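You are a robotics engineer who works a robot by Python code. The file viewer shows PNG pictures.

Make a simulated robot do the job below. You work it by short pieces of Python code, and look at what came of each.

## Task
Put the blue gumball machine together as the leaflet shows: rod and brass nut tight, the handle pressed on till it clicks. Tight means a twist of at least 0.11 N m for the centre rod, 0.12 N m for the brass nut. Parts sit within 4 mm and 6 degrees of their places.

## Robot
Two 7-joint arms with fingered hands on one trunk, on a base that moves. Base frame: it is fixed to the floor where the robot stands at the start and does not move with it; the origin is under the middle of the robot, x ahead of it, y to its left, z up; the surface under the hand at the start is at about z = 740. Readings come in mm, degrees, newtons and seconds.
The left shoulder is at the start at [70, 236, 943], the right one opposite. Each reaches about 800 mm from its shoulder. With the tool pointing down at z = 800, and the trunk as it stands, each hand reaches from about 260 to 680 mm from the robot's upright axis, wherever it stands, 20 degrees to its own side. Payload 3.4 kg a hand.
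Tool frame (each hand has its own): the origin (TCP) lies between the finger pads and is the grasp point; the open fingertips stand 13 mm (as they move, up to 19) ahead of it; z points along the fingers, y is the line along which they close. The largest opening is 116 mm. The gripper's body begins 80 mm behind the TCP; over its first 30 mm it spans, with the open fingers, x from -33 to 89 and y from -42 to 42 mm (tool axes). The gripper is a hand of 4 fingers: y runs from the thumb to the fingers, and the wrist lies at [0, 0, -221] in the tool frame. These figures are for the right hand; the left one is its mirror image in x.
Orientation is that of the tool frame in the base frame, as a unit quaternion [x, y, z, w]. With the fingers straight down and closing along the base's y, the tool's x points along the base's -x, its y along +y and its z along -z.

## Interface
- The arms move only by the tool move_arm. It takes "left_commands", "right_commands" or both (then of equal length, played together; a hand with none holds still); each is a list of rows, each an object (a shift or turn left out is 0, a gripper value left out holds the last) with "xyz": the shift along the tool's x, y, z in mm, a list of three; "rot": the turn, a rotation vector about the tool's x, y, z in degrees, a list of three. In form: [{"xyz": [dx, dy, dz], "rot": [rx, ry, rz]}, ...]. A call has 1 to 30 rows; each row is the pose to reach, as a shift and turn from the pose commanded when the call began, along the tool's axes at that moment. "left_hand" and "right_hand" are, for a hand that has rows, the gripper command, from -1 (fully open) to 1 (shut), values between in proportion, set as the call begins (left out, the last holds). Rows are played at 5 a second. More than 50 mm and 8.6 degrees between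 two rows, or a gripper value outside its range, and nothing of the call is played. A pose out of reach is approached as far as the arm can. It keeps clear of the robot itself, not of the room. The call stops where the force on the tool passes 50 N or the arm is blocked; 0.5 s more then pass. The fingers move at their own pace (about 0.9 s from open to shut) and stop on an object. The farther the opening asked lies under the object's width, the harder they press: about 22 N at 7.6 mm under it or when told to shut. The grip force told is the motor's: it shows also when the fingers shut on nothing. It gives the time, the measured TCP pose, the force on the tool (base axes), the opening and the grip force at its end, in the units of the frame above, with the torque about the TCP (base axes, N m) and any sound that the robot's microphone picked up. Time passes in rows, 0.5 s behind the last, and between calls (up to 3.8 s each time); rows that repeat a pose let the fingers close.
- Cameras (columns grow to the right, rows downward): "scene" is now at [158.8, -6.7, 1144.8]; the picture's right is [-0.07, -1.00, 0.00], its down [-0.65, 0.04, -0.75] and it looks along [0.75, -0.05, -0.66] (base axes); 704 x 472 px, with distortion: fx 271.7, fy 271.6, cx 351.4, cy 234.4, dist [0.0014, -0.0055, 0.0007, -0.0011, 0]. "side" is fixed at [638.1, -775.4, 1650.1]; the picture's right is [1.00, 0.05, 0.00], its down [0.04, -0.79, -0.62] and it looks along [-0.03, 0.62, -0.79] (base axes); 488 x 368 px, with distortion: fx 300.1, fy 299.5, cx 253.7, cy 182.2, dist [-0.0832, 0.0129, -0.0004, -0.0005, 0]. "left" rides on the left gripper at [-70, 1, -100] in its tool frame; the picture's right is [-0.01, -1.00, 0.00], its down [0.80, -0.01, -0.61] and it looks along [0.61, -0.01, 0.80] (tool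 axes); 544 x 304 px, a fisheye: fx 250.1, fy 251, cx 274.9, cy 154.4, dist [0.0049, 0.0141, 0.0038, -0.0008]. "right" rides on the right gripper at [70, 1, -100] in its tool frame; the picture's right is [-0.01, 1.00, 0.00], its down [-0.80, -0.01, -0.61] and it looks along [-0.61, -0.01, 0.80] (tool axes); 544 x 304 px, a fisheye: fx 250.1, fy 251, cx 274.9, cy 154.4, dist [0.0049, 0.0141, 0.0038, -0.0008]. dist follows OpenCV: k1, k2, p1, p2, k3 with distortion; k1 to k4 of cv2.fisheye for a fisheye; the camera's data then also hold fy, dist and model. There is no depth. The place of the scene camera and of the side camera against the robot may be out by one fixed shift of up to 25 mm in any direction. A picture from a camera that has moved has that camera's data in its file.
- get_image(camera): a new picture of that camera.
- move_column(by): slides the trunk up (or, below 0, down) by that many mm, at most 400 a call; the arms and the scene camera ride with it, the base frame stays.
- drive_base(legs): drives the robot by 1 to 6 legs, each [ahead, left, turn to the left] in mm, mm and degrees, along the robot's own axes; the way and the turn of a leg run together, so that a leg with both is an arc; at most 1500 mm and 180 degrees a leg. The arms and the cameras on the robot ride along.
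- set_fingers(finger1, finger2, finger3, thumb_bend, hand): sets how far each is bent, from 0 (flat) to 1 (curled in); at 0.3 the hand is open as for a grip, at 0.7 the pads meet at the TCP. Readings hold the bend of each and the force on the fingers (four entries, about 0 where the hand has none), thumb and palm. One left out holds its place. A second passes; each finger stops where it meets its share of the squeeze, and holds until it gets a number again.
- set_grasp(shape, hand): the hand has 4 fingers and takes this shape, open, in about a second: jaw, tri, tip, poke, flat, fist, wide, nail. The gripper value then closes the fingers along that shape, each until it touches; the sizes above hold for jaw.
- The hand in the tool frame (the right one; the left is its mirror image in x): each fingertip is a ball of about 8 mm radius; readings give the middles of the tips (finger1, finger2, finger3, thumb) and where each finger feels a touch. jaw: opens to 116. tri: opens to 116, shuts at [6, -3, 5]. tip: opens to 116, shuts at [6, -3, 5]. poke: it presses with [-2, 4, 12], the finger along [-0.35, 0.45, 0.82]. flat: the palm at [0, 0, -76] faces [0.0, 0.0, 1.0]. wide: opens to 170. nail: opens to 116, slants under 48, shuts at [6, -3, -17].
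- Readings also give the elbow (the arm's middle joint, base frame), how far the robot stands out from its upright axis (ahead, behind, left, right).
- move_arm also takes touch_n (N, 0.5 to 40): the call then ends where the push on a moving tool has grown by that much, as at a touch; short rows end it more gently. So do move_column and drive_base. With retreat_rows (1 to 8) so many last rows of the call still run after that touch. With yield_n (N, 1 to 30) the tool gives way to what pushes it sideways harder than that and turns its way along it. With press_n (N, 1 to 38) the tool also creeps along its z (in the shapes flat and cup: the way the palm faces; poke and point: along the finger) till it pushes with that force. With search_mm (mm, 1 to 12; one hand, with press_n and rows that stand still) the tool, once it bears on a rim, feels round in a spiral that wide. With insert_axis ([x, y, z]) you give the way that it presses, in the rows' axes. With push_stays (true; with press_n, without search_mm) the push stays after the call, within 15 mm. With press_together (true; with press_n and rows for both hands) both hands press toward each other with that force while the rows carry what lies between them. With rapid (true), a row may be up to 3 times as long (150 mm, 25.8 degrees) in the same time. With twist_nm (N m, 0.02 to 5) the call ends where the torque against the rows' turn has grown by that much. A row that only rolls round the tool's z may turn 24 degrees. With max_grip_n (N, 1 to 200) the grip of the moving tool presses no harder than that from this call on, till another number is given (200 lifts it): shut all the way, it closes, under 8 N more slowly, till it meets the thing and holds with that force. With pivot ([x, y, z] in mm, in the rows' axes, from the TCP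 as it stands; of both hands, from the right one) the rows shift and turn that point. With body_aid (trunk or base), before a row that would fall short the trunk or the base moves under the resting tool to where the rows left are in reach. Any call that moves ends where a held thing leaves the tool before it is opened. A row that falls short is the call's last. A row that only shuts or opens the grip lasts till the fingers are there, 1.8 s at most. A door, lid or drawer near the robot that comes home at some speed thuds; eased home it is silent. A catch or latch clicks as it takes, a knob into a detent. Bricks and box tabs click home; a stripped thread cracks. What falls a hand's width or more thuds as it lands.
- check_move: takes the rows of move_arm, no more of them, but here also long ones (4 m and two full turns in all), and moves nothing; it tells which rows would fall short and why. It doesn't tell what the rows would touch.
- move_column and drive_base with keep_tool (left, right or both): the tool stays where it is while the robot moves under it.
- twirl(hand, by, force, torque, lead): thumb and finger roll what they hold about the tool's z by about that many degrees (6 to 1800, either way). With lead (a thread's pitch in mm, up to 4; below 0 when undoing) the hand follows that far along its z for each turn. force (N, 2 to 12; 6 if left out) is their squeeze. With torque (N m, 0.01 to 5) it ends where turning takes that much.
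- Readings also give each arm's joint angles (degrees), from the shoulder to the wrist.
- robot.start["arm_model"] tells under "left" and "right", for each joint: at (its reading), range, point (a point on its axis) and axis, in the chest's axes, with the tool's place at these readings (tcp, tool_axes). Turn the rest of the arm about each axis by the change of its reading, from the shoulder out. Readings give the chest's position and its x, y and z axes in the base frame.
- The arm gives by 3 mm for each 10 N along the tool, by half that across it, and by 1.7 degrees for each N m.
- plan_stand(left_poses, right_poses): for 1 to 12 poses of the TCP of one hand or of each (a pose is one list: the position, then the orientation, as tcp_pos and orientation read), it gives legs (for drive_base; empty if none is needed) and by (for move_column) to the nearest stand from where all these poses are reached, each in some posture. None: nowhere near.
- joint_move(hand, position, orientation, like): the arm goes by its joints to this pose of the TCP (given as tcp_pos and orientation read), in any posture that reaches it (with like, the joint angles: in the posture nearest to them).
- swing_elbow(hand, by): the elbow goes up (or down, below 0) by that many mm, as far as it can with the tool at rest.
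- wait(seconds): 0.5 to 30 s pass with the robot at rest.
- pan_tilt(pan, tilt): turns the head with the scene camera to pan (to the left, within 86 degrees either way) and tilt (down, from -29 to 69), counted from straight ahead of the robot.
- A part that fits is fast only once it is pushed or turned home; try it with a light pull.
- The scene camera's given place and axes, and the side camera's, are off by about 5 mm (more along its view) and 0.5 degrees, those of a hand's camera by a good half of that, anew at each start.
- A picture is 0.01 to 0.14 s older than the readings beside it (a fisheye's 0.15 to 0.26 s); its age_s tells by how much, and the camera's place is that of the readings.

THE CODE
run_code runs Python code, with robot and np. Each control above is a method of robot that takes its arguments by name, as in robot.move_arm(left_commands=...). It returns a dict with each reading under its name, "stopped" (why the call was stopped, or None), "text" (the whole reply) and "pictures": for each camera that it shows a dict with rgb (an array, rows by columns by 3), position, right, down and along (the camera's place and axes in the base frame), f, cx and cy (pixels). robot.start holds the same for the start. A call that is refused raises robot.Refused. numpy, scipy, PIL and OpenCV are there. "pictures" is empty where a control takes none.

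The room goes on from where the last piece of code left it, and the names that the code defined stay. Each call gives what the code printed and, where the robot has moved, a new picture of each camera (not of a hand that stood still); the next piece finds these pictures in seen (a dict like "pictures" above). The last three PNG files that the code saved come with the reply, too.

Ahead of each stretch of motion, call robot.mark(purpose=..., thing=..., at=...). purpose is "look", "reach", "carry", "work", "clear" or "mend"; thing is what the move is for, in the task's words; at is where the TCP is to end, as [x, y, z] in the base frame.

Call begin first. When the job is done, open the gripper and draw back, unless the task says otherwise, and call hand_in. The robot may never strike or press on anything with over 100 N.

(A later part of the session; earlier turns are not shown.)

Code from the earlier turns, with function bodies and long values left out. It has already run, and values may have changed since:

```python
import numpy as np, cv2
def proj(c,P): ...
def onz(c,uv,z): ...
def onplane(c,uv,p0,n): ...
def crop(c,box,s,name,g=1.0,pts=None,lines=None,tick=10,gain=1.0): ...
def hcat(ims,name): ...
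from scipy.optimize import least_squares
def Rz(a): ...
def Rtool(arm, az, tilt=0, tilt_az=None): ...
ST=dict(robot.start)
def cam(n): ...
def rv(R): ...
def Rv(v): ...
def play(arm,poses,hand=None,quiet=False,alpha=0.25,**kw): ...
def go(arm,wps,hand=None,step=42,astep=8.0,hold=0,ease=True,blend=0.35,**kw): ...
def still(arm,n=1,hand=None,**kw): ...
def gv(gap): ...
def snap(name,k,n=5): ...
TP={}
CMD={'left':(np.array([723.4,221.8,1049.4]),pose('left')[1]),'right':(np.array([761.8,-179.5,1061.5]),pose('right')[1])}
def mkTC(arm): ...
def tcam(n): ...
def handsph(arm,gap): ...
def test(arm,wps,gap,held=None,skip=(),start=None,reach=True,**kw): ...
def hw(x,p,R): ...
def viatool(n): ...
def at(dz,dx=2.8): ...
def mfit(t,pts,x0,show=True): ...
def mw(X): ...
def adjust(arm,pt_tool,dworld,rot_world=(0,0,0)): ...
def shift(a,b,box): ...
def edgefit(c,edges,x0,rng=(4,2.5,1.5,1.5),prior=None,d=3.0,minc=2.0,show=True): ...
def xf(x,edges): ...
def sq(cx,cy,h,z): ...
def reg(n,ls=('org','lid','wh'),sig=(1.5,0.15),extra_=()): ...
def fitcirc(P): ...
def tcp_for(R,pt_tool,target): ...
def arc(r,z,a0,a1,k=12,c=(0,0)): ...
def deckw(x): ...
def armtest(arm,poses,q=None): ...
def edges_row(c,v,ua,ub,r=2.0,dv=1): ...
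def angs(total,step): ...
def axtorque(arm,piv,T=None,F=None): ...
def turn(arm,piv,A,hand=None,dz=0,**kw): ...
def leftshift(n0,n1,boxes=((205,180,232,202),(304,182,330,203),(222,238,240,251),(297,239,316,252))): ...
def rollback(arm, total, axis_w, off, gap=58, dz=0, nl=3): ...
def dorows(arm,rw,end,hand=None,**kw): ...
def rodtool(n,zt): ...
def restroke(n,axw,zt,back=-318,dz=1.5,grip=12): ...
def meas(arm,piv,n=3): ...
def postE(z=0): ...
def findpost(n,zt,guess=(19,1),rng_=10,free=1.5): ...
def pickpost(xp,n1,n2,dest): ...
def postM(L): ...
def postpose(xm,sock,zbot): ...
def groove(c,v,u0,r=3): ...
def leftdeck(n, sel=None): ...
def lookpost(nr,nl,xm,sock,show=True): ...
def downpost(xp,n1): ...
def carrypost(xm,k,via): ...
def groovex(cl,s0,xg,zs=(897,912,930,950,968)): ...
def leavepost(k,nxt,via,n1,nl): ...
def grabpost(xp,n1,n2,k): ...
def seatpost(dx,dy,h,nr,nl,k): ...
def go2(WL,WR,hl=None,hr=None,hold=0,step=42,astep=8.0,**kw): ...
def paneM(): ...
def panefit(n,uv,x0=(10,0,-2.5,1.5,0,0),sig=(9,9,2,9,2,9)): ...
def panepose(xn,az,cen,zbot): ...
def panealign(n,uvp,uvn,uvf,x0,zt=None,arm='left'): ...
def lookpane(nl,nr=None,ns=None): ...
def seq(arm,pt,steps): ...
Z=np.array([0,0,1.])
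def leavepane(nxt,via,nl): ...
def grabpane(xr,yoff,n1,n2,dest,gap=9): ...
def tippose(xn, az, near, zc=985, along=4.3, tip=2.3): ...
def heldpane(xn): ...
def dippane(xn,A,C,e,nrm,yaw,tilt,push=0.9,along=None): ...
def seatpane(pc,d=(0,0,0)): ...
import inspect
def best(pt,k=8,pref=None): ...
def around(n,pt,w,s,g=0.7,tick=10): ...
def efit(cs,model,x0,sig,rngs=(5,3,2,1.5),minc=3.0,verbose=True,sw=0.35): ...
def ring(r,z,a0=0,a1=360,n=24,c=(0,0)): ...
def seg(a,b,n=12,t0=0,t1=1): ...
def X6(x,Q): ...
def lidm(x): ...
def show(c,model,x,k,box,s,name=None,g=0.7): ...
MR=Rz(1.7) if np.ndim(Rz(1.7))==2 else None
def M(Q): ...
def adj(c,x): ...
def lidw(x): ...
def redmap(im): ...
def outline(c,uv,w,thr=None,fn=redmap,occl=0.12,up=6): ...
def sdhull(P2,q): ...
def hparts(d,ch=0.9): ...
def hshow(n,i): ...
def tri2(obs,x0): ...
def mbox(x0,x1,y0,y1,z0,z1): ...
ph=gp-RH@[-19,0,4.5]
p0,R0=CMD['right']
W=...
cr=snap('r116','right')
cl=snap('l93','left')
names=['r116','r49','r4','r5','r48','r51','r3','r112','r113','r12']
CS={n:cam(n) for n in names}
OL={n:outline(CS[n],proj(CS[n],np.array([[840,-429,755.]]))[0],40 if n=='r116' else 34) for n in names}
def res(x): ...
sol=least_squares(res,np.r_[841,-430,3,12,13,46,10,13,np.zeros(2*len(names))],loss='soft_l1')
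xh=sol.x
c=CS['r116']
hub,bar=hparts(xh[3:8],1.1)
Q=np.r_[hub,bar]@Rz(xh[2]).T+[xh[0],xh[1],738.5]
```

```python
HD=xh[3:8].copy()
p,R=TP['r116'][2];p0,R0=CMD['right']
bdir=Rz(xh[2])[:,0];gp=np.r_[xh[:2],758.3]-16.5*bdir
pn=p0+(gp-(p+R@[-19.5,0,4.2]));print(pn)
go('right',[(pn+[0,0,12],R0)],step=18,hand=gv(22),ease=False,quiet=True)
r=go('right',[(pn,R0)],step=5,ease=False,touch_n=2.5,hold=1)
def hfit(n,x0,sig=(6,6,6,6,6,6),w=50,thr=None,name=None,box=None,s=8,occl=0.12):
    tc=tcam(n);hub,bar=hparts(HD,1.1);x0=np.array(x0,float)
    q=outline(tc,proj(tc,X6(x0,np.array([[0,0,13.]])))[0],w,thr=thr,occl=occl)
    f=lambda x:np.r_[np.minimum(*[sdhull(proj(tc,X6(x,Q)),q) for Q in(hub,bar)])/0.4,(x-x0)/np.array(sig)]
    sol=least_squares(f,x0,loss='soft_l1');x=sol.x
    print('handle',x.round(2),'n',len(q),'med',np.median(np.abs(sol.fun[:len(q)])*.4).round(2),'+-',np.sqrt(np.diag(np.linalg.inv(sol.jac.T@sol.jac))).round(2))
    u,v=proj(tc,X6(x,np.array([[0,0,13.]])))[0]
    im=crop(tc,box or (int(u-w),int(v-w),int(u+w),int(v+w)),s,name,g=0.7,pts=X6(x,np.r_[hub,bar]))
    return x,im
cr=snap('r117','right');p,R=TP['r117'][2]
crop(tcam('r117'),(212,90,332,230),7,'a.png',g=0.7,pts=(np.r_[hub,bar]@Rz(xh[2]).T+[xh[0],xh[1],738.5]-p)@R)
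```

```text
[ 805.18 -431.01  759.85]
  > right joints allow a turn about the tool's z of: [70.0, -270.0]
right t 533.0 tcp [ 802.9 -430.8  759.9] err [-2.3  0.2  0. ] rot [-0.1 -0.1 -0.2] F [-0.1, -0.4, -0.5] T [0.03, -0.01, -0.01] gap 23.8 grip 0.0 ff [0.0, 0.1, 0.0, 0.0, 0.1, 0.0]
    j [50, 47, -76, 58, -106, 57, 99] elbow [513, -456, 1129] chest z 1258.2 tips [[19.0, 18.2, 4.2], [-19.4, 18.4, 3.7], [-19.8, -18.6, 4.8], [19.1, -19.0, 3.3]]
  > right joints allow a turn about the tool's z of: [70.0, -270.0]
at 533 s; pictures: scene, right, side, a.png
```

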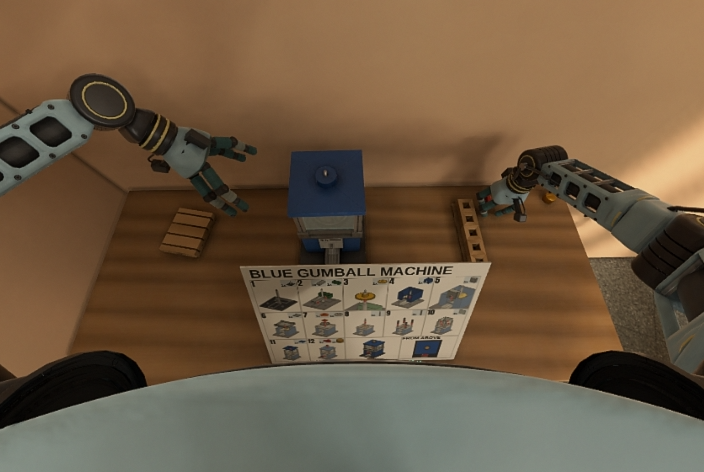

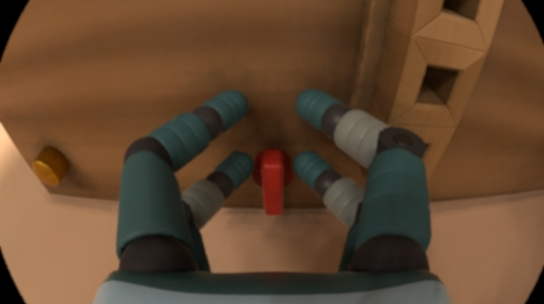

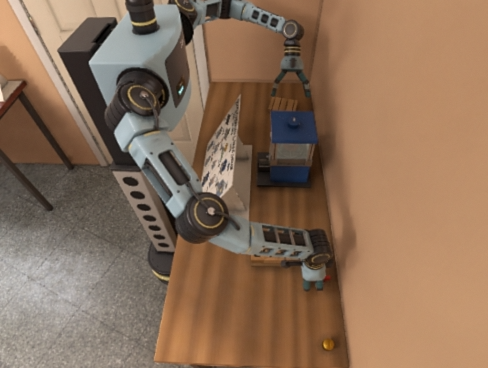

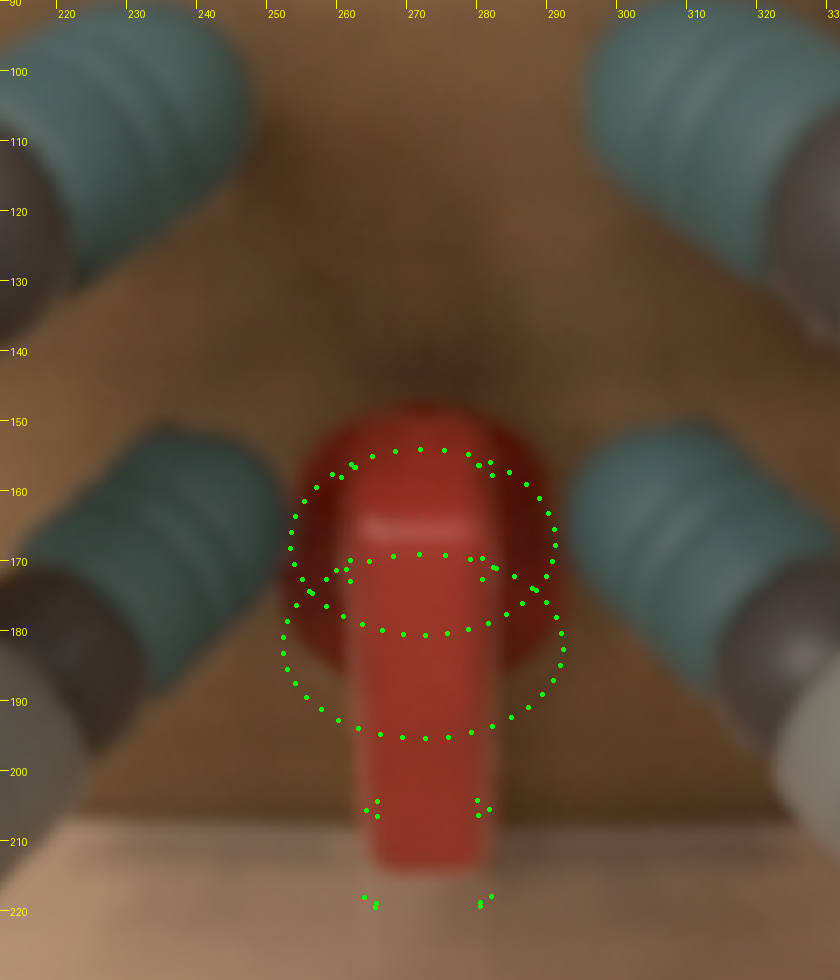

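```python
def hfit(n,o0,Rh,sig=(6,6,6,6,6,6),w=50,thr=None,name=None,s=8,occl=0.12,c=None):
    tc=tcam(n) if c is None else c;hub,bar=hparts(HD,1.1);o0=np.array(o0,float)
    T_=lambda x,Q:(Q-[0,0,19])@(Rv(x[3:])@Rh).T+o0+Rh@[0,0,19]+x[:3]
    q=outline(tc,proj(tc,T_(np.zeros(6),np.array([[0,0,13.]])))[0],w,thr=thr,occl=occl)
    f=lambda x:np.r_[np.minimum(*[sdhull(proj(tc,T_(x,Q)),q) for Q in(hub,bar)])/0.4,x/np.array(sig)]
    sol=least_squares(f,np.zeros(6),loss='soft_l1');x=sol.x
    o=T_(x,np.zeros((1,3)))[0];Rn=Rv(x[3:])@Rh
    print('handle d',x.round(2),'mouth',o.round(2),'n',len(q),'med',np.median(np.abs(sol.fun[:len(q)])*.4).round(2),'+-',np.sqrt(np.diag(np.linalg.inv(sol.jac.T@sol.jac))).round(2))
    u,v=proj(tc,T_(x,np.array([[0,0,13.]])))[0]
    im=crop(tc,(int(u-w),int(v-w),int(u+w),int(v+w)),s,name,g=0.7,pts=T_(x,np.r_[hub,bar]))
    return o,Rn,im
o0=(np.r_[xh[:2],738.5]-p)@R;Rh=R.T@Rz(xh[2])
o,Rh2,im=hfit('r117',o0,Rh,sig=(6,6,2,.4,.4,3),name='a.png')
print('ball in handle axes',Rh2.T@(np.array([-19.6,0,4.2])-o))
```

```text
handle d [ 1.84  0.18  4.56  0.09 -0.54  0.59] mouth [-34.65  -0.25  29.34] n 135 med 0.4 +- [0.26 0.06 0.33 0.27 0.42 0.43]
ball in handle axes [-17.02   0.2   23.84]
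at 533 s; pictures: a.png
```

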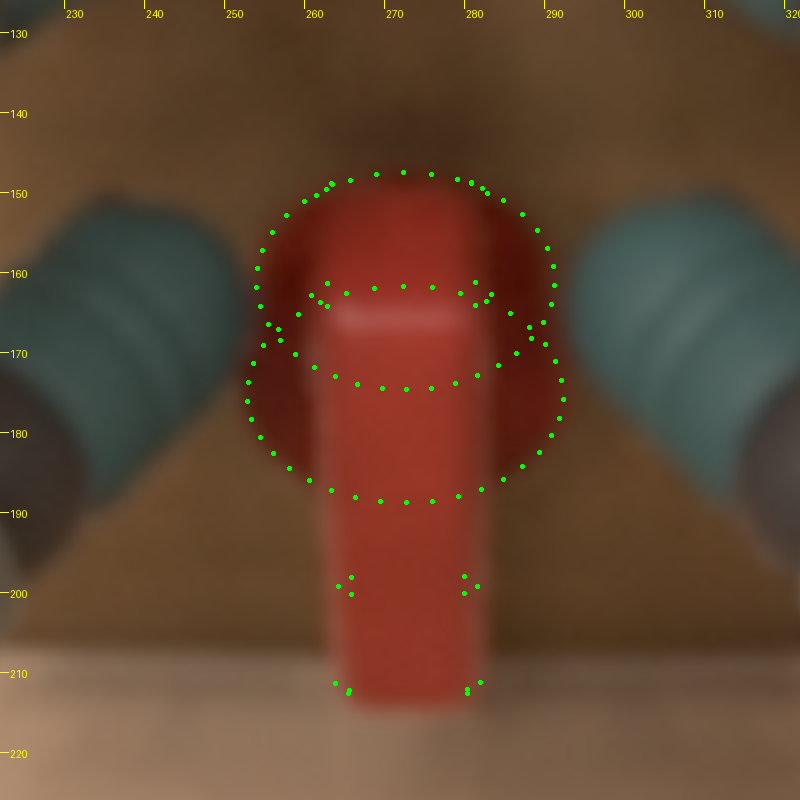

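```python
p0,R0=CMD['right'];pn=p0+[0.3,0,-3.4]
r=play('right',[(p0+[0.2,0,-2],R0),(pn,R0)],touch_n=2.5,quiet=True)
still('right',4,hand=1.0,max_grip_n=10)
ff=ST['right_finger forces']
if min(ff[1],ff[2])>4:
    robot.mark(purpose="carry", thing="red handle", at=[700.0,25.0,1036.0])
    play('right',[(pn+[0,0,d],R0) for d in (3,9,18,30,42,42,42)])
cr=snap('r118','right')
o,Rh3,im=hfit('r118',o+[0,0,-3.4],Rh2,sig=(4,4,3,4,4,4),name='a.png')
print('ball in handle axes',Rh3.T@(np.array([-19.6,0,4.2])-o))
```

```text
> right joints allow a turn about the tool's z of: [70.0, -270.0]
right t 535.9 tcp [ 804.1 -432.4  756.1] err [-0.7 -1.1 -0.3] rot [-0.1 -0.1 -0.1] F [0.5, -0.4, 0.0] T [-0.01, -0.04, 0.0] gap 3.7 grip 10.1 ff [0.0, 8.2, 8.3, 0.0, 0.1, 0.0]
    j [49, 46, -76, 56, -106, 57, 98] elbow [520, -451, 1128] chest z 1258.2 tips [[19.2, 5.9, 3.6], [-18.6, 12.8, 3.6], [-19.2, -10.2, 4.6], [19.4, -5.6, 3.1]]
  > left_mean force: [0.04, 0.07, -0.09]
  > right_mean force: [0.08, -0.1, 0.18]
  > right_touch: [-, [-17.8, 7.3, 3.9], [-20.0, -5.3, 4.2], -]
  > right joints allow a turn about the tool's z of: [70.0, -270.0]
right t 537.7 tcp [ 805.7 -431.   797.9] err [ 0.8 -0.  -0.6] rot [-0.2 -0.1 -0.2] F [-0.7, -0.8, 0.7] T [0.0, 0.01, 0.0] gap 3.7 grip 9.6 ff [0.0, 8.3, 8.3, 0.0, 0.0, 0.1]
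    j [52, 52, -75, 66, -106, 62, 102] elbow [507, -473, 1146] chest z 1258.2 tips [[19.2, 5.9, 3.6], [-18.6, 12.8, 3.6], [-19.2, -10.2, 4.6], [19.4, -5.6, 3.1]]
  > left_mean force: [-0.11, -0.01, 0.06]
  > right_mean force: [-0.24, -0.18, -0.14]
  > right_touch: [-, [-18.1, 7.0, 3.1], [-19.3, -5.4, 4.5], -]
  > right joints allow a turn about the tool's z of: [70.0, -270.0]
handle d [-10.61   1.86   7.46   1.27 -11.26   0.7 ] mouth [-48.98   1.18  33.32] n 105 med 0.31 +- [0.92 0.08 0.93 0.65 1.21 0.44]
ball in handle axes [-25.79  -2.29  32.29]
at 538 s; pictures: scene, right, side, a.png
```

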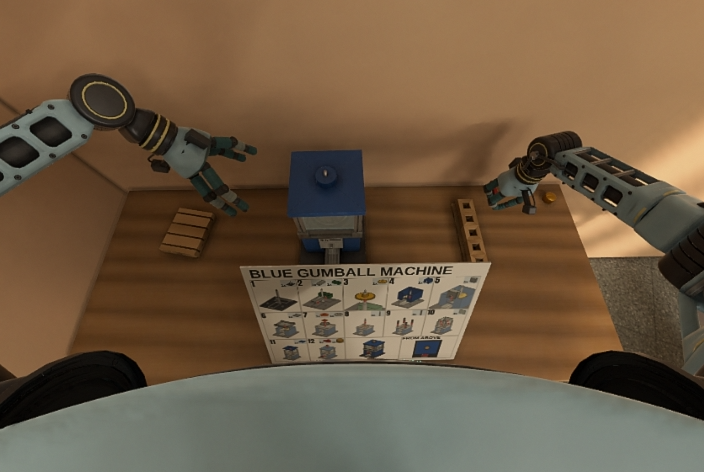

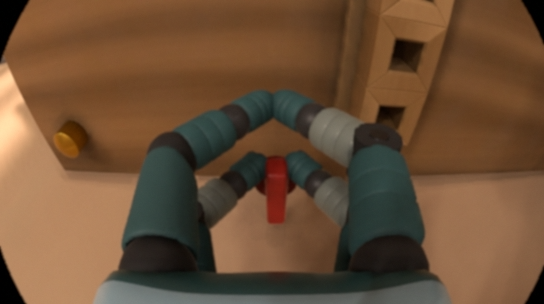

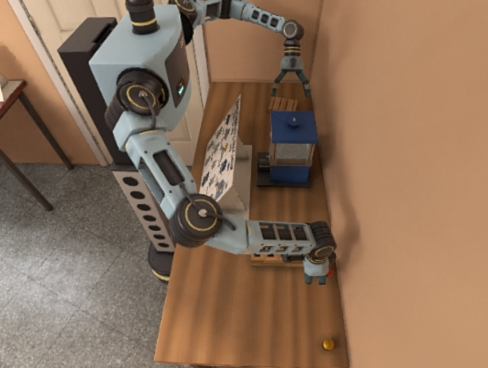

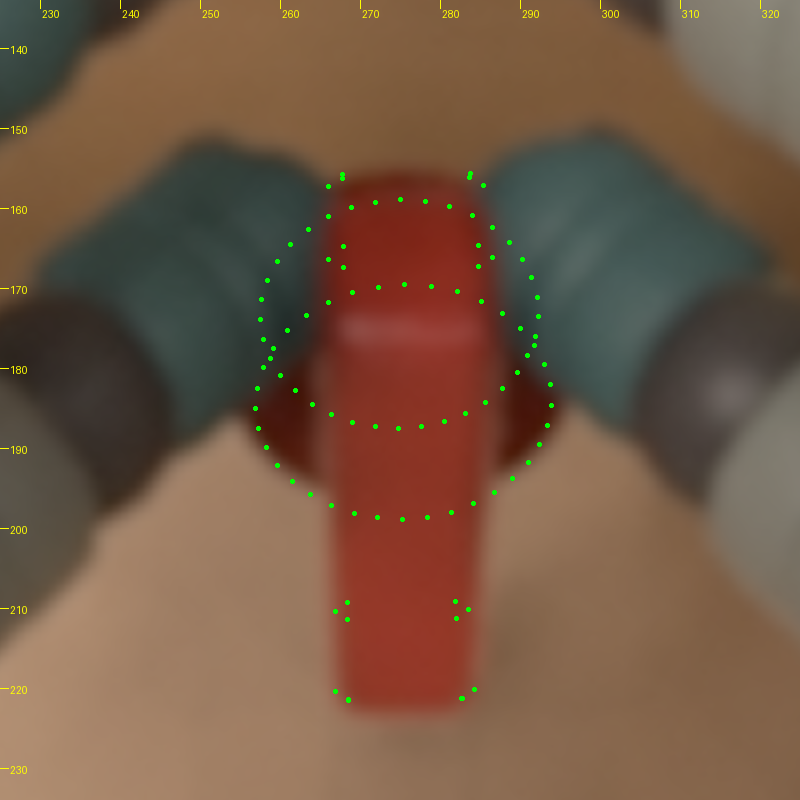

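```python
ex,ey=MR[:,0],MR[:,1]
def RHL(theta,roll):
    # left hand pointing along -y of the machine; roll 0: camera up, roll 90: camera toward the robot; theta: lean toward the far pair
    R=np.c_[-Z,ex,-ey];R=np.c_[R[:,0],np.cross(R[:,2],R[:,0]),R[:,2]]
    return R@Rv([0,0,roll])@Rv([0,theta,0])
print(RHL(3,0).round(2),RHL(3,90).round(2))
oR=np.array([-35.3,1.4,24.5]);RhR=Rh2.copy()      # handle in the right tool
RRo=Rtool('right',-88.3,tilt=5);mouth=np.array([700,62,1008.])
pRo=mouth-RRo@oR;print(pRo,(RRo@RhR).round(2))
heldR=np.r_[hub,bar]@RhR.T+oR
WR=[(np.array([785,-370,900.]),Rtool('right',-160,tilt=5)),(np.array([725,-170,1030.]),Rtool('right',-108,tilt=5)),(pRo+[0,-50,10],RRo),(pRo,RRo)]
test('right',WR,10,held=heldR);armtest('right',WR)
RL1=RHL(3,0);ball=mouth+3*ey+21.3*Z;pL1=ball-RL1@[19.2,0,4.2];print(pL1)
p0,R0=CMD['left']
Ra=Rtool('left',91.7,tilt=60)@Rv([0,0,-90])
WL=[(np.array([715,170,1025.]),Ra),(pL1+42*ey,RL1)]
test('left',WL,70);print(armtest('left',WL))
test('left',[(pL1,RL1)],26,start=WL[-1],reach=False)
RL2=RHL(3,90);shaft=M([(-85.6,0,820)])[0];print(shaft)
pL2=shaft+ex*(11-21.3)+3*ey-RL2@[19.2,0,4.2];print(pL2)
W2=[(pL1+70*ey+[-5,0,3],RL1),(np.array([640,185,960.]),RHL(3,50)),(pL2+[-16,140,45],RL2),(pL2+[-16,60,6],RL2),(pL2-16*ex,RL2),(pL2,RL2)]
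test('left',W2,12,start=(pL1,RL1),reach=False);print(armtest('left',WL+[(pL1,RL1)]+W2))
```

```text
[[-0.    1.    0.03]
 [ 0.05  0.03 -1.  ]
 [-1.    0.   -0.05]] [[ 1.    0.    0.08]
 [ 0.08  0.   -1.  ]
 [-0.    1.   -0.  ]]
[ 702.51   24.76 1029.33] [[-0.02 -1.    0.  ]
 [ 1.   -0.02 -0.01]
 [ 0.01  0.    1.  ]]
clearance 33 rows {'spindle': (17, 32, [19.0, -18.0, 0.0]), 'rackbase': (22, 0, [19.0, 33.0, -15.0]), 'sp1': (31, 32, 'held'), 'sp3': (39, 25, 'held'), 'mp0': (34, 32, 'held'), 'mp2': (32, 32, 'held'), 'mp3': (38, 24, 'held'), 'mlid': (27, 32, 'held'), 'boss': (18, 32, [19.0, -13.0, 5.0])}
shoulder-wrist 376 505
every row is in reach
right 
min 3 (161, np.float64(0.0), [624.0, -285.0, 1204.0], [77, 8, -78, 90, -102, 95, 79])
end (161, np.float64(0.0), [624.0, -285.0, 1204.0], [77, 8, -78, 90, -102, 95, 79])
[ 699.82   68.19 1048.69]
clearance 51 rows {'mlid': (36, 44, [19.0, -43.0, 5.0])}
shoulder-wrist 406 431
every row is in reach
left 
min 1 (185, np.float64(0.0), [427.0, 443.0, 1162.0], [30, 69, -54, 100, 163, -61, -18])
end (185, np.float64(0.0), [427.0, 443.0, 1162.0], [30, 69, -54, 100, 163, -61, -18])
[ 29.96  68.6  -54.03  99.97 163.46 -60.76 -18.31]
clearance 7 rows {'mlid': (40, 5, [19.0, -38.0, -15.0]), 'boss': (35, 6, [19.0, 21.0, 5.0])}
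shoulder-wrist 405 412
[653.04  16.06 820.  ]
[623.17  21.37 820.  ]
clearance 39 rows {'leaflet': (11, 36, [-19.0, -40.0, -42.0]), 'housing': (13, 38, [19.0, -34.0, -15.0]), 'sp1': (24, 38, [19.0, 40.0, -42.0]), 'mp0': (29, 38, [19.0, 40.0, -42.0]), 'mp2': (36, 38, [19.0, 40.0, -42.0]), 'mlid': (40, 0, [19.0, -34.0, -15.0]), 'boss': (37, 0, [19.0, 14.0, 5.0]), 'mech': (12, 38, [19.0, 34.0, -15.0]), 'chute': (-3, 38, [19.0, -34.0, -15.0]), 'plate': (17, 36, [19.0, -40.0, -42.0]), 'tray': (14, 38, [19.0, 40.0, -42.0])}
shoulder-wrist 407 508
min 7 (77, np.float64(0.1), [377.0, 331.0, 1020.0], [1, 33, -42, 72, 141, -65, -131])
end (79, np.float64(0.0), [389.0, 325.0, 1018.0], [4, 32, -42, 69, 141, -66, -130])
[   3.69   32.07  -42.24   69.13  141.18  -66.49 -130.01]
at 538 s; pictures: scene, side
```

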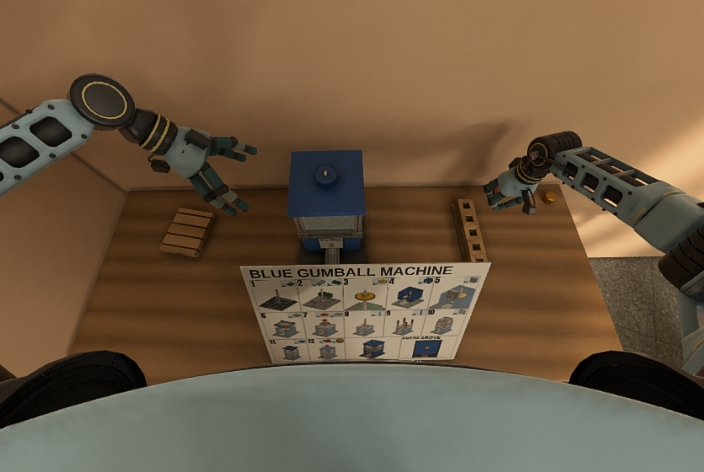

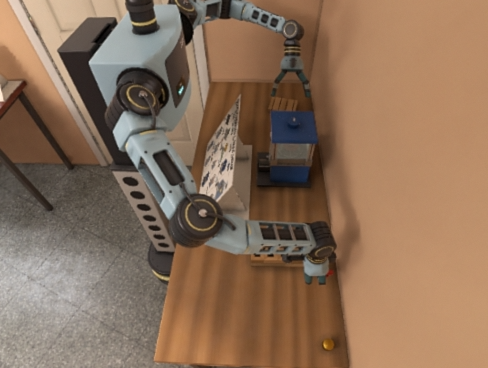

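```python
c=cam('l92');p,R=TP['r115'][2]
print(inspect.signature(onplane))
def ray_plane(c,uv,o,n):
    out=[]
    for q in uv:
        a=onz(c,np.array([q],float),c['position'][2]-100)[0]-np.array(c['position']);out.append(np.array(c['position'])+a*((o-c['position'])@n)/(a@n))
    return np.array(out)
cl=cam('l92');crop(cl,(212,180,332,290),9,'a.png',g=0.6)
Q=ray_plane(cl,[(256.5,196),(244.6,213),(228.8,236),(287.7,197),(300,214),(315,238)],p+R@[-19,0,0],R[:,0])
print(((Q-p)@R).round(1))
```

```text
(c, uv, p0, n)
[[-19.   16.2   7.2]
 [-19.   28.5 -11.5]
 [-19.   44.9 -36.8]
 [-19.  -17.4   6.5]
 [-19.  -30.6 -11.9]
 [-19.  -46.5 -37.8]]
at 538 s; pictures: a.png
```

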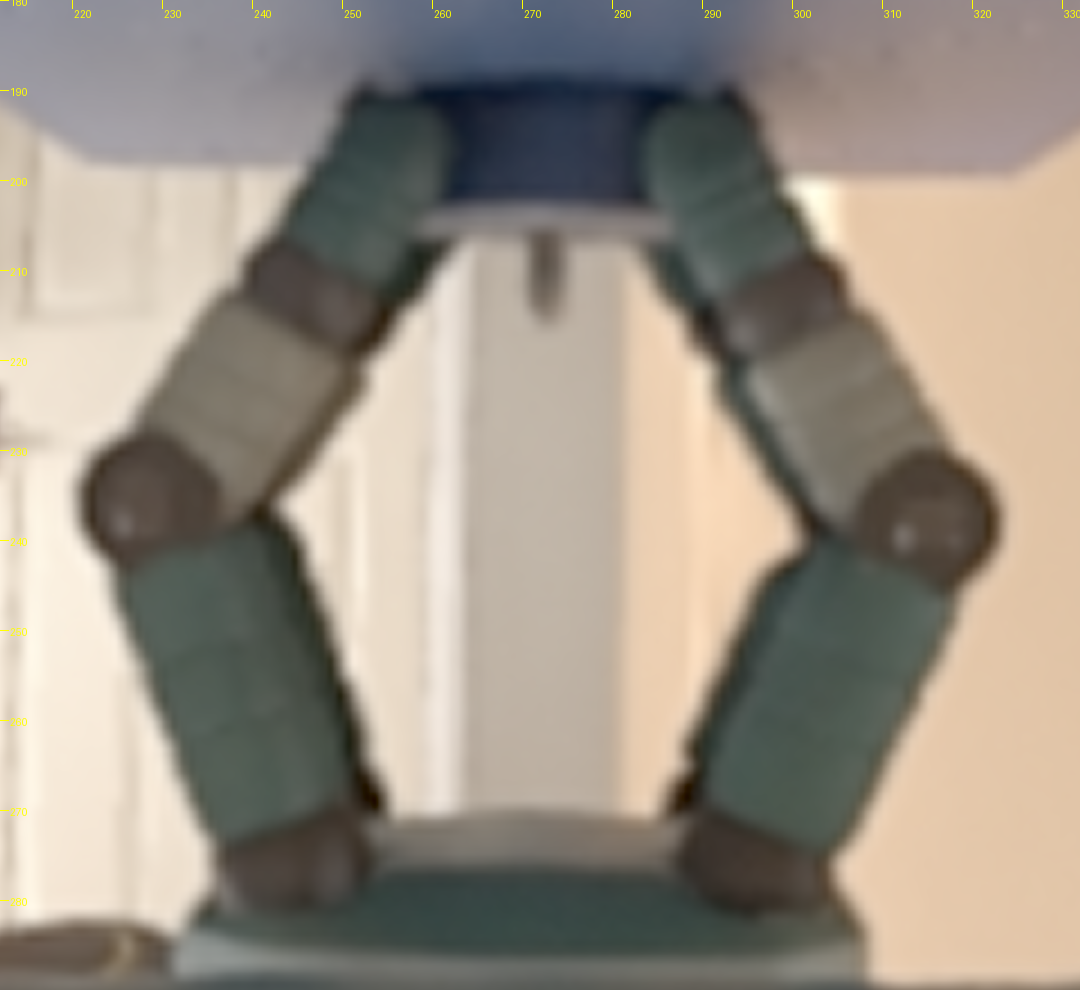

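```python
G=Rv(ex*18)
RRo=G@Rtool('right',-88.3,tilt=5);barc=np.array([696,62,1036.])
mouth=barc-G@[0,0,20]
pRo=mouth-RRo@oR;print(pRo,(RRo@RhR).round(2))
WR=[(np.array([785,-370,900.]),Rtool('right',-160,tilt=6)),(np.array([725,-170,1030.]),Rtool('right',-108,tilt=16)),(pRo+[0,-50,8],RRo),(pRo,RRo)]
test('right',WR,10,held=heldR);armtest('right',WR)
RL1=G@RHL(3,0);ball=mouth+G@(4*ey+21.3*Z);pL1=ball-RL1@[19.2,0,4.2];print(pL1)
Ra=Rtool('left',91.7,tilt=52)@Rv([0,0,-90])
WL=[(np.array([715,170,1030.]),Ra),(pL1-36*RL1[:,2],RL1)]
test('left',WL,70);print(armtest('left',WL))
test('left',[(pL1,RL1)],26,start=WL[-1],reach=False)
# hand against hand
def hw(arm,gap,p,R):
    h=handsph(arm,gap);return h[:,:3]@R.T+p,h[:,3]
a,ra=hw('right',10,pRo,RRo);b,rb=hw('left',24,pL1,RL1)
d=np.linalg.norm(a[:,None]-b,axis=2)-ra[:,None]-rb;i,j=np.unravel_index(d.argmin(),d.shape);print(d.min(),handsph('right',10)[i],handsph('left',24)[j])
k=np.argsort(d.ravel())[:400];print(sorted(set((int(d.ravel()[q]),tuple(handsph('right',10)[q//d.shape[1]][:3].round()),tuple(handsph('left',24)[q%d.shape[1]][:3].round())) for q in k if handsph('left',24)[q%d.shape[1]][0]<0))[:4])
```

```text
[ 698.46   26.17 1025.74] [[-0.02 -1.    0.01]
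 [ 0.95 -0.03 -0.32]
 [ 0.32  0.    0.95]]
clearance 33 rows {'spindle': (13, 32, [19.0, -23.0, -5.0]), 'rackbase': (22, 0, [19.0, 33.0, -15.0]), 'sp1': (38, 32, 'held'), 'sp3': (34, 28, [19.0, 13.0, 5.0]), 'mp0': (30, 32, [19.0, 13.0, 5.0]), 'mp3': (37, 27, [19.0, 13.0, 5.0]), 'mlid': (24, 32, [19.0, 13.0, 5.0]), 'boss': (10, 32, [19.0, -13.0, 5.0])}
shoulder-wrist 357 505
every row is in reach
right 
min 3 (146, np.float64(0.0), [608.0, -346.0, 1178.0], [71, 21, -75, 102, -101, 79, 76])
end (146, np.float64(0.0), [608.0, -346.0, 1178.0], [71, 21, -75, 102, -101, 79, 76])
[ 695.99   62.44 1057.9 ]
clearance 51 rows {}
shoulder-wrist 369 413
every row is in reach
left 
min 1 (205, np.float64(0.0), [435.0, 456.0, 1220.0], [61, 76, -78, 113, 150, -50, 2])
end (205, np.float64(0.0), [435.0, 456.0, 1220.0], [61, 76, -78, 113, 150, -50, 2])
[ 61.23  76.46 -77.92 112.53 150.35 -50.27   1.51]
clearance 7 rows {}
shoulder-wrist 365 367
4.624687465480672 [-19.   -18.06   0.     8.5 ] [19.  20.   5.   8.5]
[(9, (np.float64(-19.0), np.float64(37.0), np.float64(-28.0)), (np.float64(-19.0), np.float64(-20.0), np.float64(5.0))), (9, (np.float64(-19.0), np.float64(38.0), np.float64(-35.0)), (np.float64(-19.0), np.float64(-20.0), np.float64(5.0))), (10, (np.float64(-19.0), np.float64(35.0), np.float64(-22.0)), (np.float64(-19.0), np.float64(-20.0), np.float64(5.0))), (10, (np.float64(-19.0), np.float64(40.0), np.float64(-42.0)), (np.float64(-19.0), np.float64(-20.0), np.float64(5.0)))]
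at 538 s; pictures: scene, side
```

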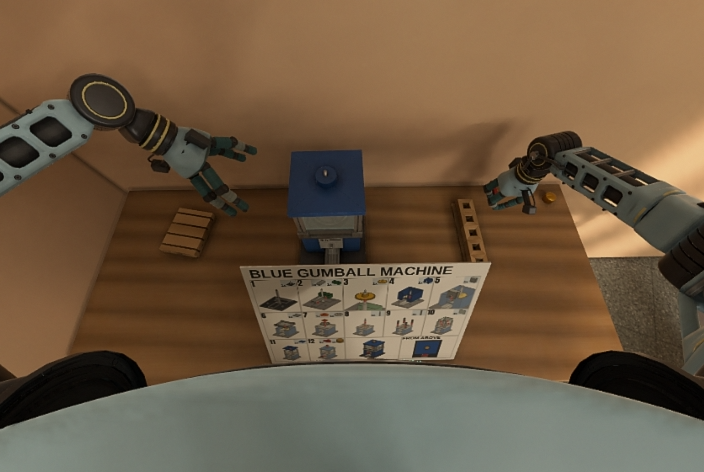

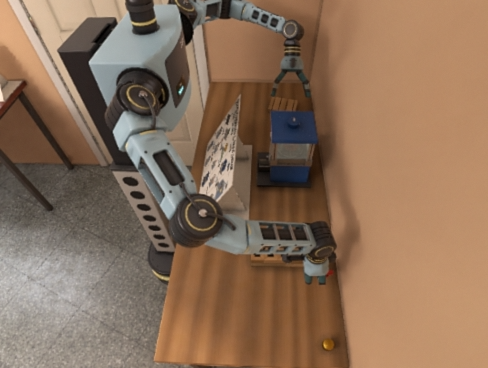

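```python
sh=np.array([-3,0,7.]);pRo=pRo+sh;pL1=pL1+sh;mouth=mouth+sh
WR=[(np.array([785,-370,900.]),Rtool('right',-160,tilt=6)),(np.array([725,-170,1034.]),Rtool('right',-108,tilt=16)),(pRo+[0,-50,8],RRo),(pRo,RRo)]
WL=[(np.array([715,170,1032.]),Ra),(pL1-36*RL1[:,2],RL1)]
def rowsrel(arm,wps):
    p0,R0=CMD[arm];return [dict(xyz=[float(v) for v in R0.T@(p-p0)],rot=[float(v) for v in rv(R0.T@R)]) for p,R in wps]
WL2=[WL[0],(WL[0][0]*.5+WL[1][0]*.5,Rtool('left',91.7,tilt=60)@Rv([0,0,-135])),(WL[1][0],RL1@Rv([0,0,10])),WL[1],(pL1,RL1)]
r=robot.check_move(left_commands=rowsrel('left',WL2),right_commands=rowsrel('right',WR+[WR[-1]]))
print(r['text'])
```

```text
every row is in reach
left fingertips at the last pose, as now bent (base frame): [[758.0, 54.0, 1080.0], [759.0, 68.0, 1045.0], [627.0, 64.0, 1045.0], [627.0, 50.0, 1079.0]]
right fingertips at the last pose, as now bent (base frame): [[689.0, 9.0, 1023.0], [681.0, 44.0, 1038.0], [704.0, 45.0, 1038.0], [700.0, 9.0, 1024.0]]
at 538 s; pictures: scene, side
```

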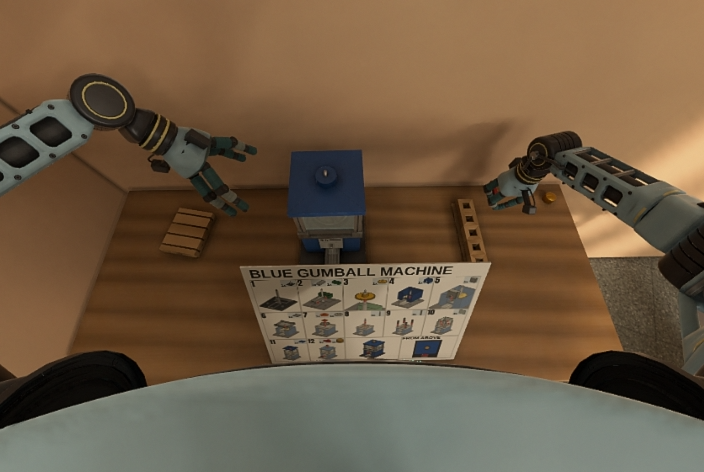

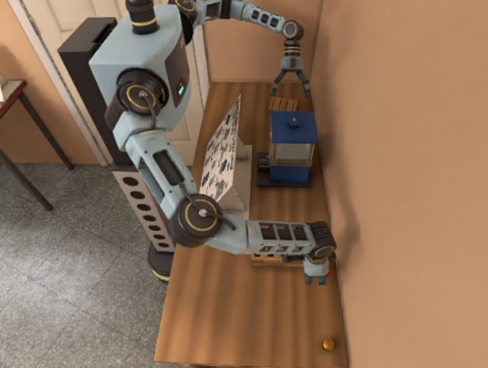

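```python
robot.mark(purpose="carry", thing="red handle", at=[float(v) for v in pRo])
go2(WL2[:2],WR[:2],hl=gv(26),quiet=True)
go2([WL[1]],WR[2:],hold=3)
cr=snap('r119','right');cl=snap('l94','left');snap('s24','scene')
hcat([crop(cl,(202,60,342,240),6,None,g=0.7),crop(cr,(202,120,342,300),6,None,g=0.7)],'a.png')
```

```text
left t 542.0 tcp [ 703.5  135.5 1054.2] err [ 0.   2.5 -0.7] rot [ 0.1 -0.1 -0.1] F [-0.4, -0.3, 0.1] T [-0.01, 0.03, -0.03] gap 24.6 grip 0.1 ff [0.1, 0.0, 0.1, 0.1, 0.0, 0.0]
    j [60, 78, -74, 110, 140, -56, -36] elbow [428, 459, 1223] chest z 1257.2 tips [[-20.3, 19.5, 5.5], [19.4, 20.6, 4.9], [19.2, -20.6, 4.5], [-17.9, -21.7, 5.0]]
right t 542.0 tcp [ 724.2 -170.4 1037.8] err [-0.8 -0.4  3.8] rot [0.1 0.3 0.2] F [-0.5, -0.4, -0.2] T [0.01, 0.0, -0.03] gap 3.7 grip 9.9 ff [0.0, 8.4, 8.3, 0.0, 0.0, 0.0]
    j [71, 53, -70, 116, -94, 83, 79] elbow [532, -478, 1209] chest z 1257.2 tips [[19.2, 5.9, 3.6], [-18.6, 12.8, 3.6], [-19.2, -10.2, 4.6], [19.4, -5.6, 3.1]]
  > right_touch: [-, [-17.7, 8.2, 4.2], [-19.6, -3.7, 3.9], -]
  > left joints allow a turn about the tool's z of: [140.0, -210.0]
  > right joints allow a turn about the tool's z of: [90.0, -250.0]
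left t 544.9 tcp [ 692.6   97.7 1079.3] err [0.6 1.7 1.5] rot [ 0.   0.  -0.1] F [-0.2, 0.7, 0.3] T [-0.01, 0.0, -0.02] gap 24.6 grip 0.1 ff [0.0, 0.1, 0.1, 0.1, 0.0, 0.1]
    j [60, 78, -75, 114, 149, -50, 4] elbow [429, 458, 1219] chest z 1256.5 tips [[-20.3, 19.5, 5.5], [19.4, 20.6, 4.9], [19.2, -20.6, 4.5], [-17.9, -21.7, 5.0]]
right t 544.9 tcp [ 695.3   26.9 1033.1] err [-0.2  0.7  0.4] rot [ 0.1 -0.2 -0.3] F [-0.1, 1.1, -0.3] T [-0.02, 0.02, 0.0] gap 3.7 grip 9.8 ff [0.0, 8.2, 8.3, 0.0, 0.0, 0.0]
    j [72, 22, -75, 104, -99, 79, 77] elbow [609, -348, 1186] chest z 1256.5 tips [[19.2, 5.9, 3.6], [-18.6, 12.8, 3.6], [-19.2, -10.2, 4.6], [19.4, -5.6, 3.1]]
  > left_mean force: [0.1, -0.05, 0.04]
  > right_mean force: [0.01, 0.03, -0.17]
  > right_touch: [-, [-18.4, 6.7, 4.5], [-19.4, -5.5, 4.4], -]
  > left joints allow a turn about the tool's z of: [180.0, -170.0]
  > right joints allow a turn about the tool's z of: [110.0, -250.0]
at 545 s; pictures: scene, right, left, side, a.png
```

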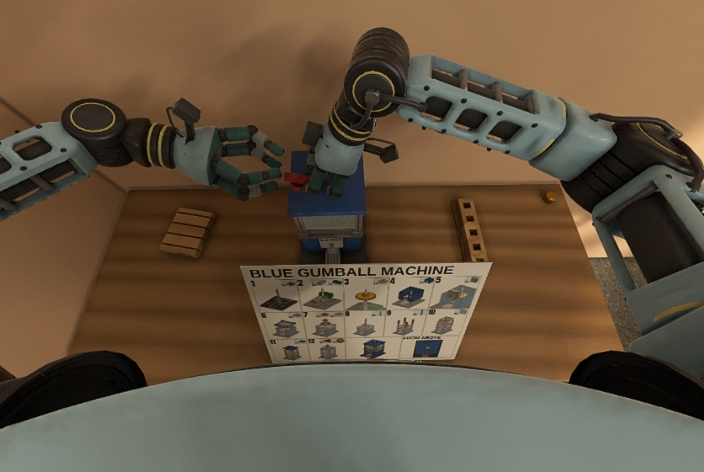

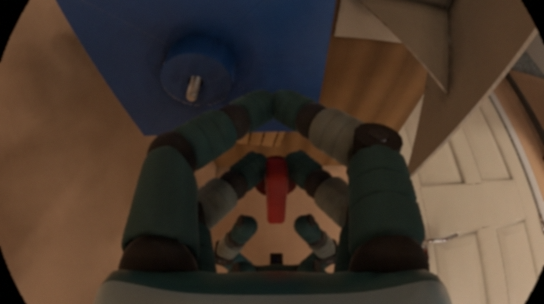

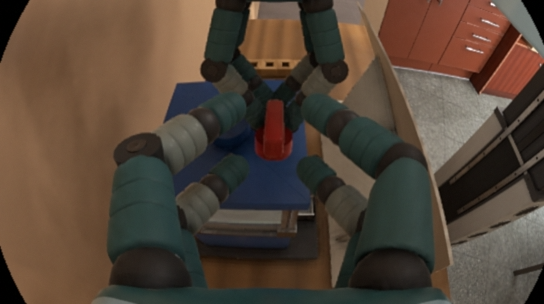

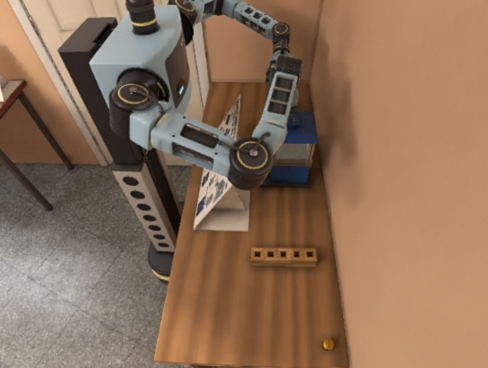

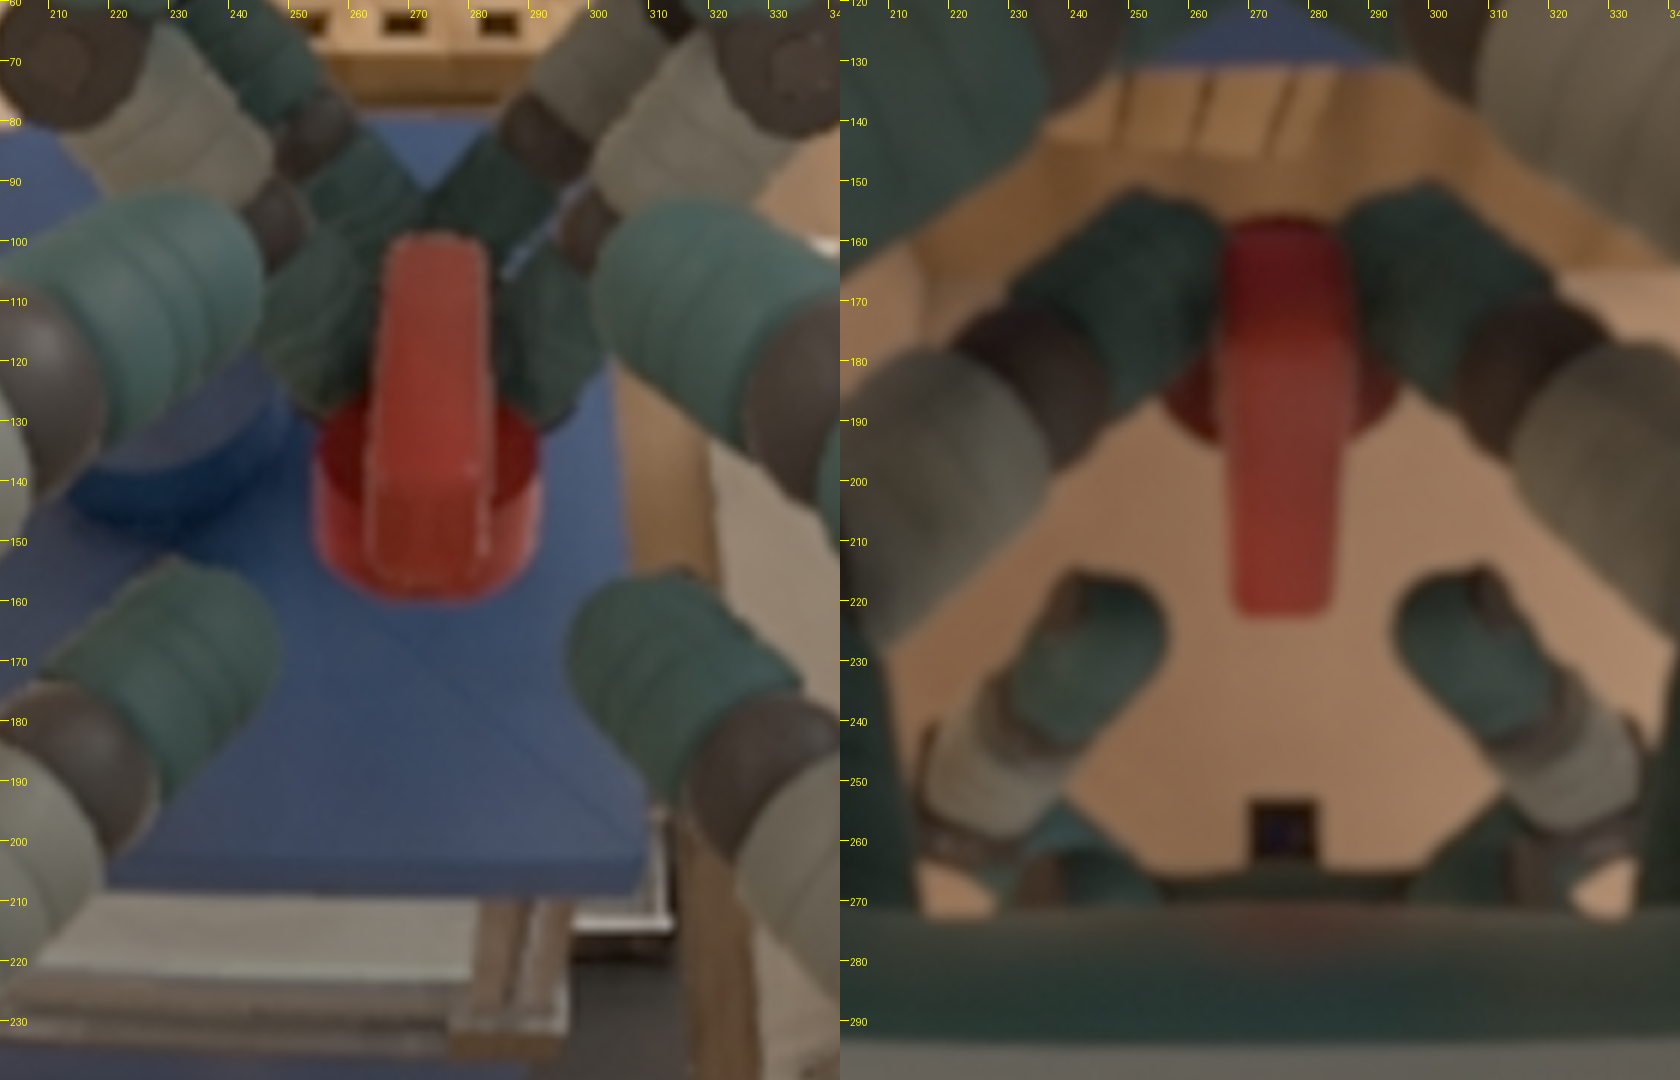

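```python
def hedges(d,sg,kind):
    rh,hh,Lb,tb,H=d;a=sg*Lb/2;t=tb/2   # sg: side of the bar's end that faces the camera
    E={'far':seg((-a,-t,H),(-a,t,H),5,.25,.75),'near':seg((a,-t,H),(a,t,H),5,.25,.75),'nb':seg((a,-t,hh),(a,t,hh),5,.25,.75),
       's1':seg((-a,t,H),(a,t,H),12,.08,.92),'s2':seg((-a,-t,H),(a,-t,H),12,.08,.92),
       'f1':seg((-a,t,H),(a,t,H),8,.06,.42),'f2':seg((-a,-t,H),(a,-t,H),8,.06,.42)}
    o=0 if sg>0 else 180
    E['tf1']=ring(rh,hh,o+95,o+128,6);E['tf2']=ring(rh,hh,o-128,o-95,6)
    E['tn1']=ring(rh,hh,o+48,o+75,5);E['tn2']=ring(rh,hh,o-75,o-48,5)
    E['b1']=ring(rh,0,o+38,o+82,7);E['b2']=ring(rh,0,o-82,o-38,7);E['b0']=ring(rh,0,o-35,o+35,9)
    return [E[k] for k in kind]
def hp(x,o0,Rh,Q): return (Q-[0,0,19])@(Rv(x[3:6])@Rh).T+o0+Rh@[0,0,19]+x[:3]
pl,Rl=TP['l94'][2];pr,Rr=TP['r119'][2]
oL=Rl.T@(pr+Rr@oR-pl);RhL=Rl.T@Rr@RhR;print(oL,RhL.round(2))
p6,R6=TP['r116'][2];p7,R7=TP['r117'][2]
VW={'l94':(oL,RhL,1,['far','s1','s2','tf1','tf2','tn1','tn2','b1','b2','b0']),
    'r119':(oR,RhR,-1,['far','near','f1','f2','tf1','tf2']),
    'r116':((np.r_[xh[:2],738.5]-p6)@R6,R6.T@Rz(xh[2]),-1,['far','nb','f1','f2','tf1','tf2','b1','b2','tn1','tn2']),
    'r117':((np.r_[xh[:2],738.5]-p7)@R7+[1,0,3.5],R7.T@Rz(xh[2]),-1,['far','f1','f2','tf1','tf2','b1','b2','b0'])}
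CS={n:tcam(n) for n in VW}
def mod(x):
    out=[]
    for i,(n,(o0,Rh,sg,kind)) in enumerate(VW.items()):
        out+=[(n,hp(x[5+6*i:11+6*i],o0,Rh,Q)) for Q in hedges(x[:5],sg,kind)]
    return out
x0=np.r_[12.5,13,47.5,12,26,np.zeros(24)];sg=np.r_[.5,1.5,1.5,.7,1.5, 3,3,3,2,2,2, 2,1,1.5,1.5,1.5,2, 2,1,1.5,.4,.4,1, 2,1,2,.4,.4,1]
hcat([show(CS[n],mod,x0,n,b,8) for n,b in(('l94',(245,90,305,170)),('r119',(245,150,305,230)),('r116',(245,95,305,175)),('r117',(245,140,305,220)))],'a.png')
```

```text
[40.93 -0.52 46.55] [[ 0.04  0.   -1.  ]
 [ 0.01 -1.   -0.  ]
 [-1.   -0.01 -0.04]]
at 545 s; pictures: a.png
```

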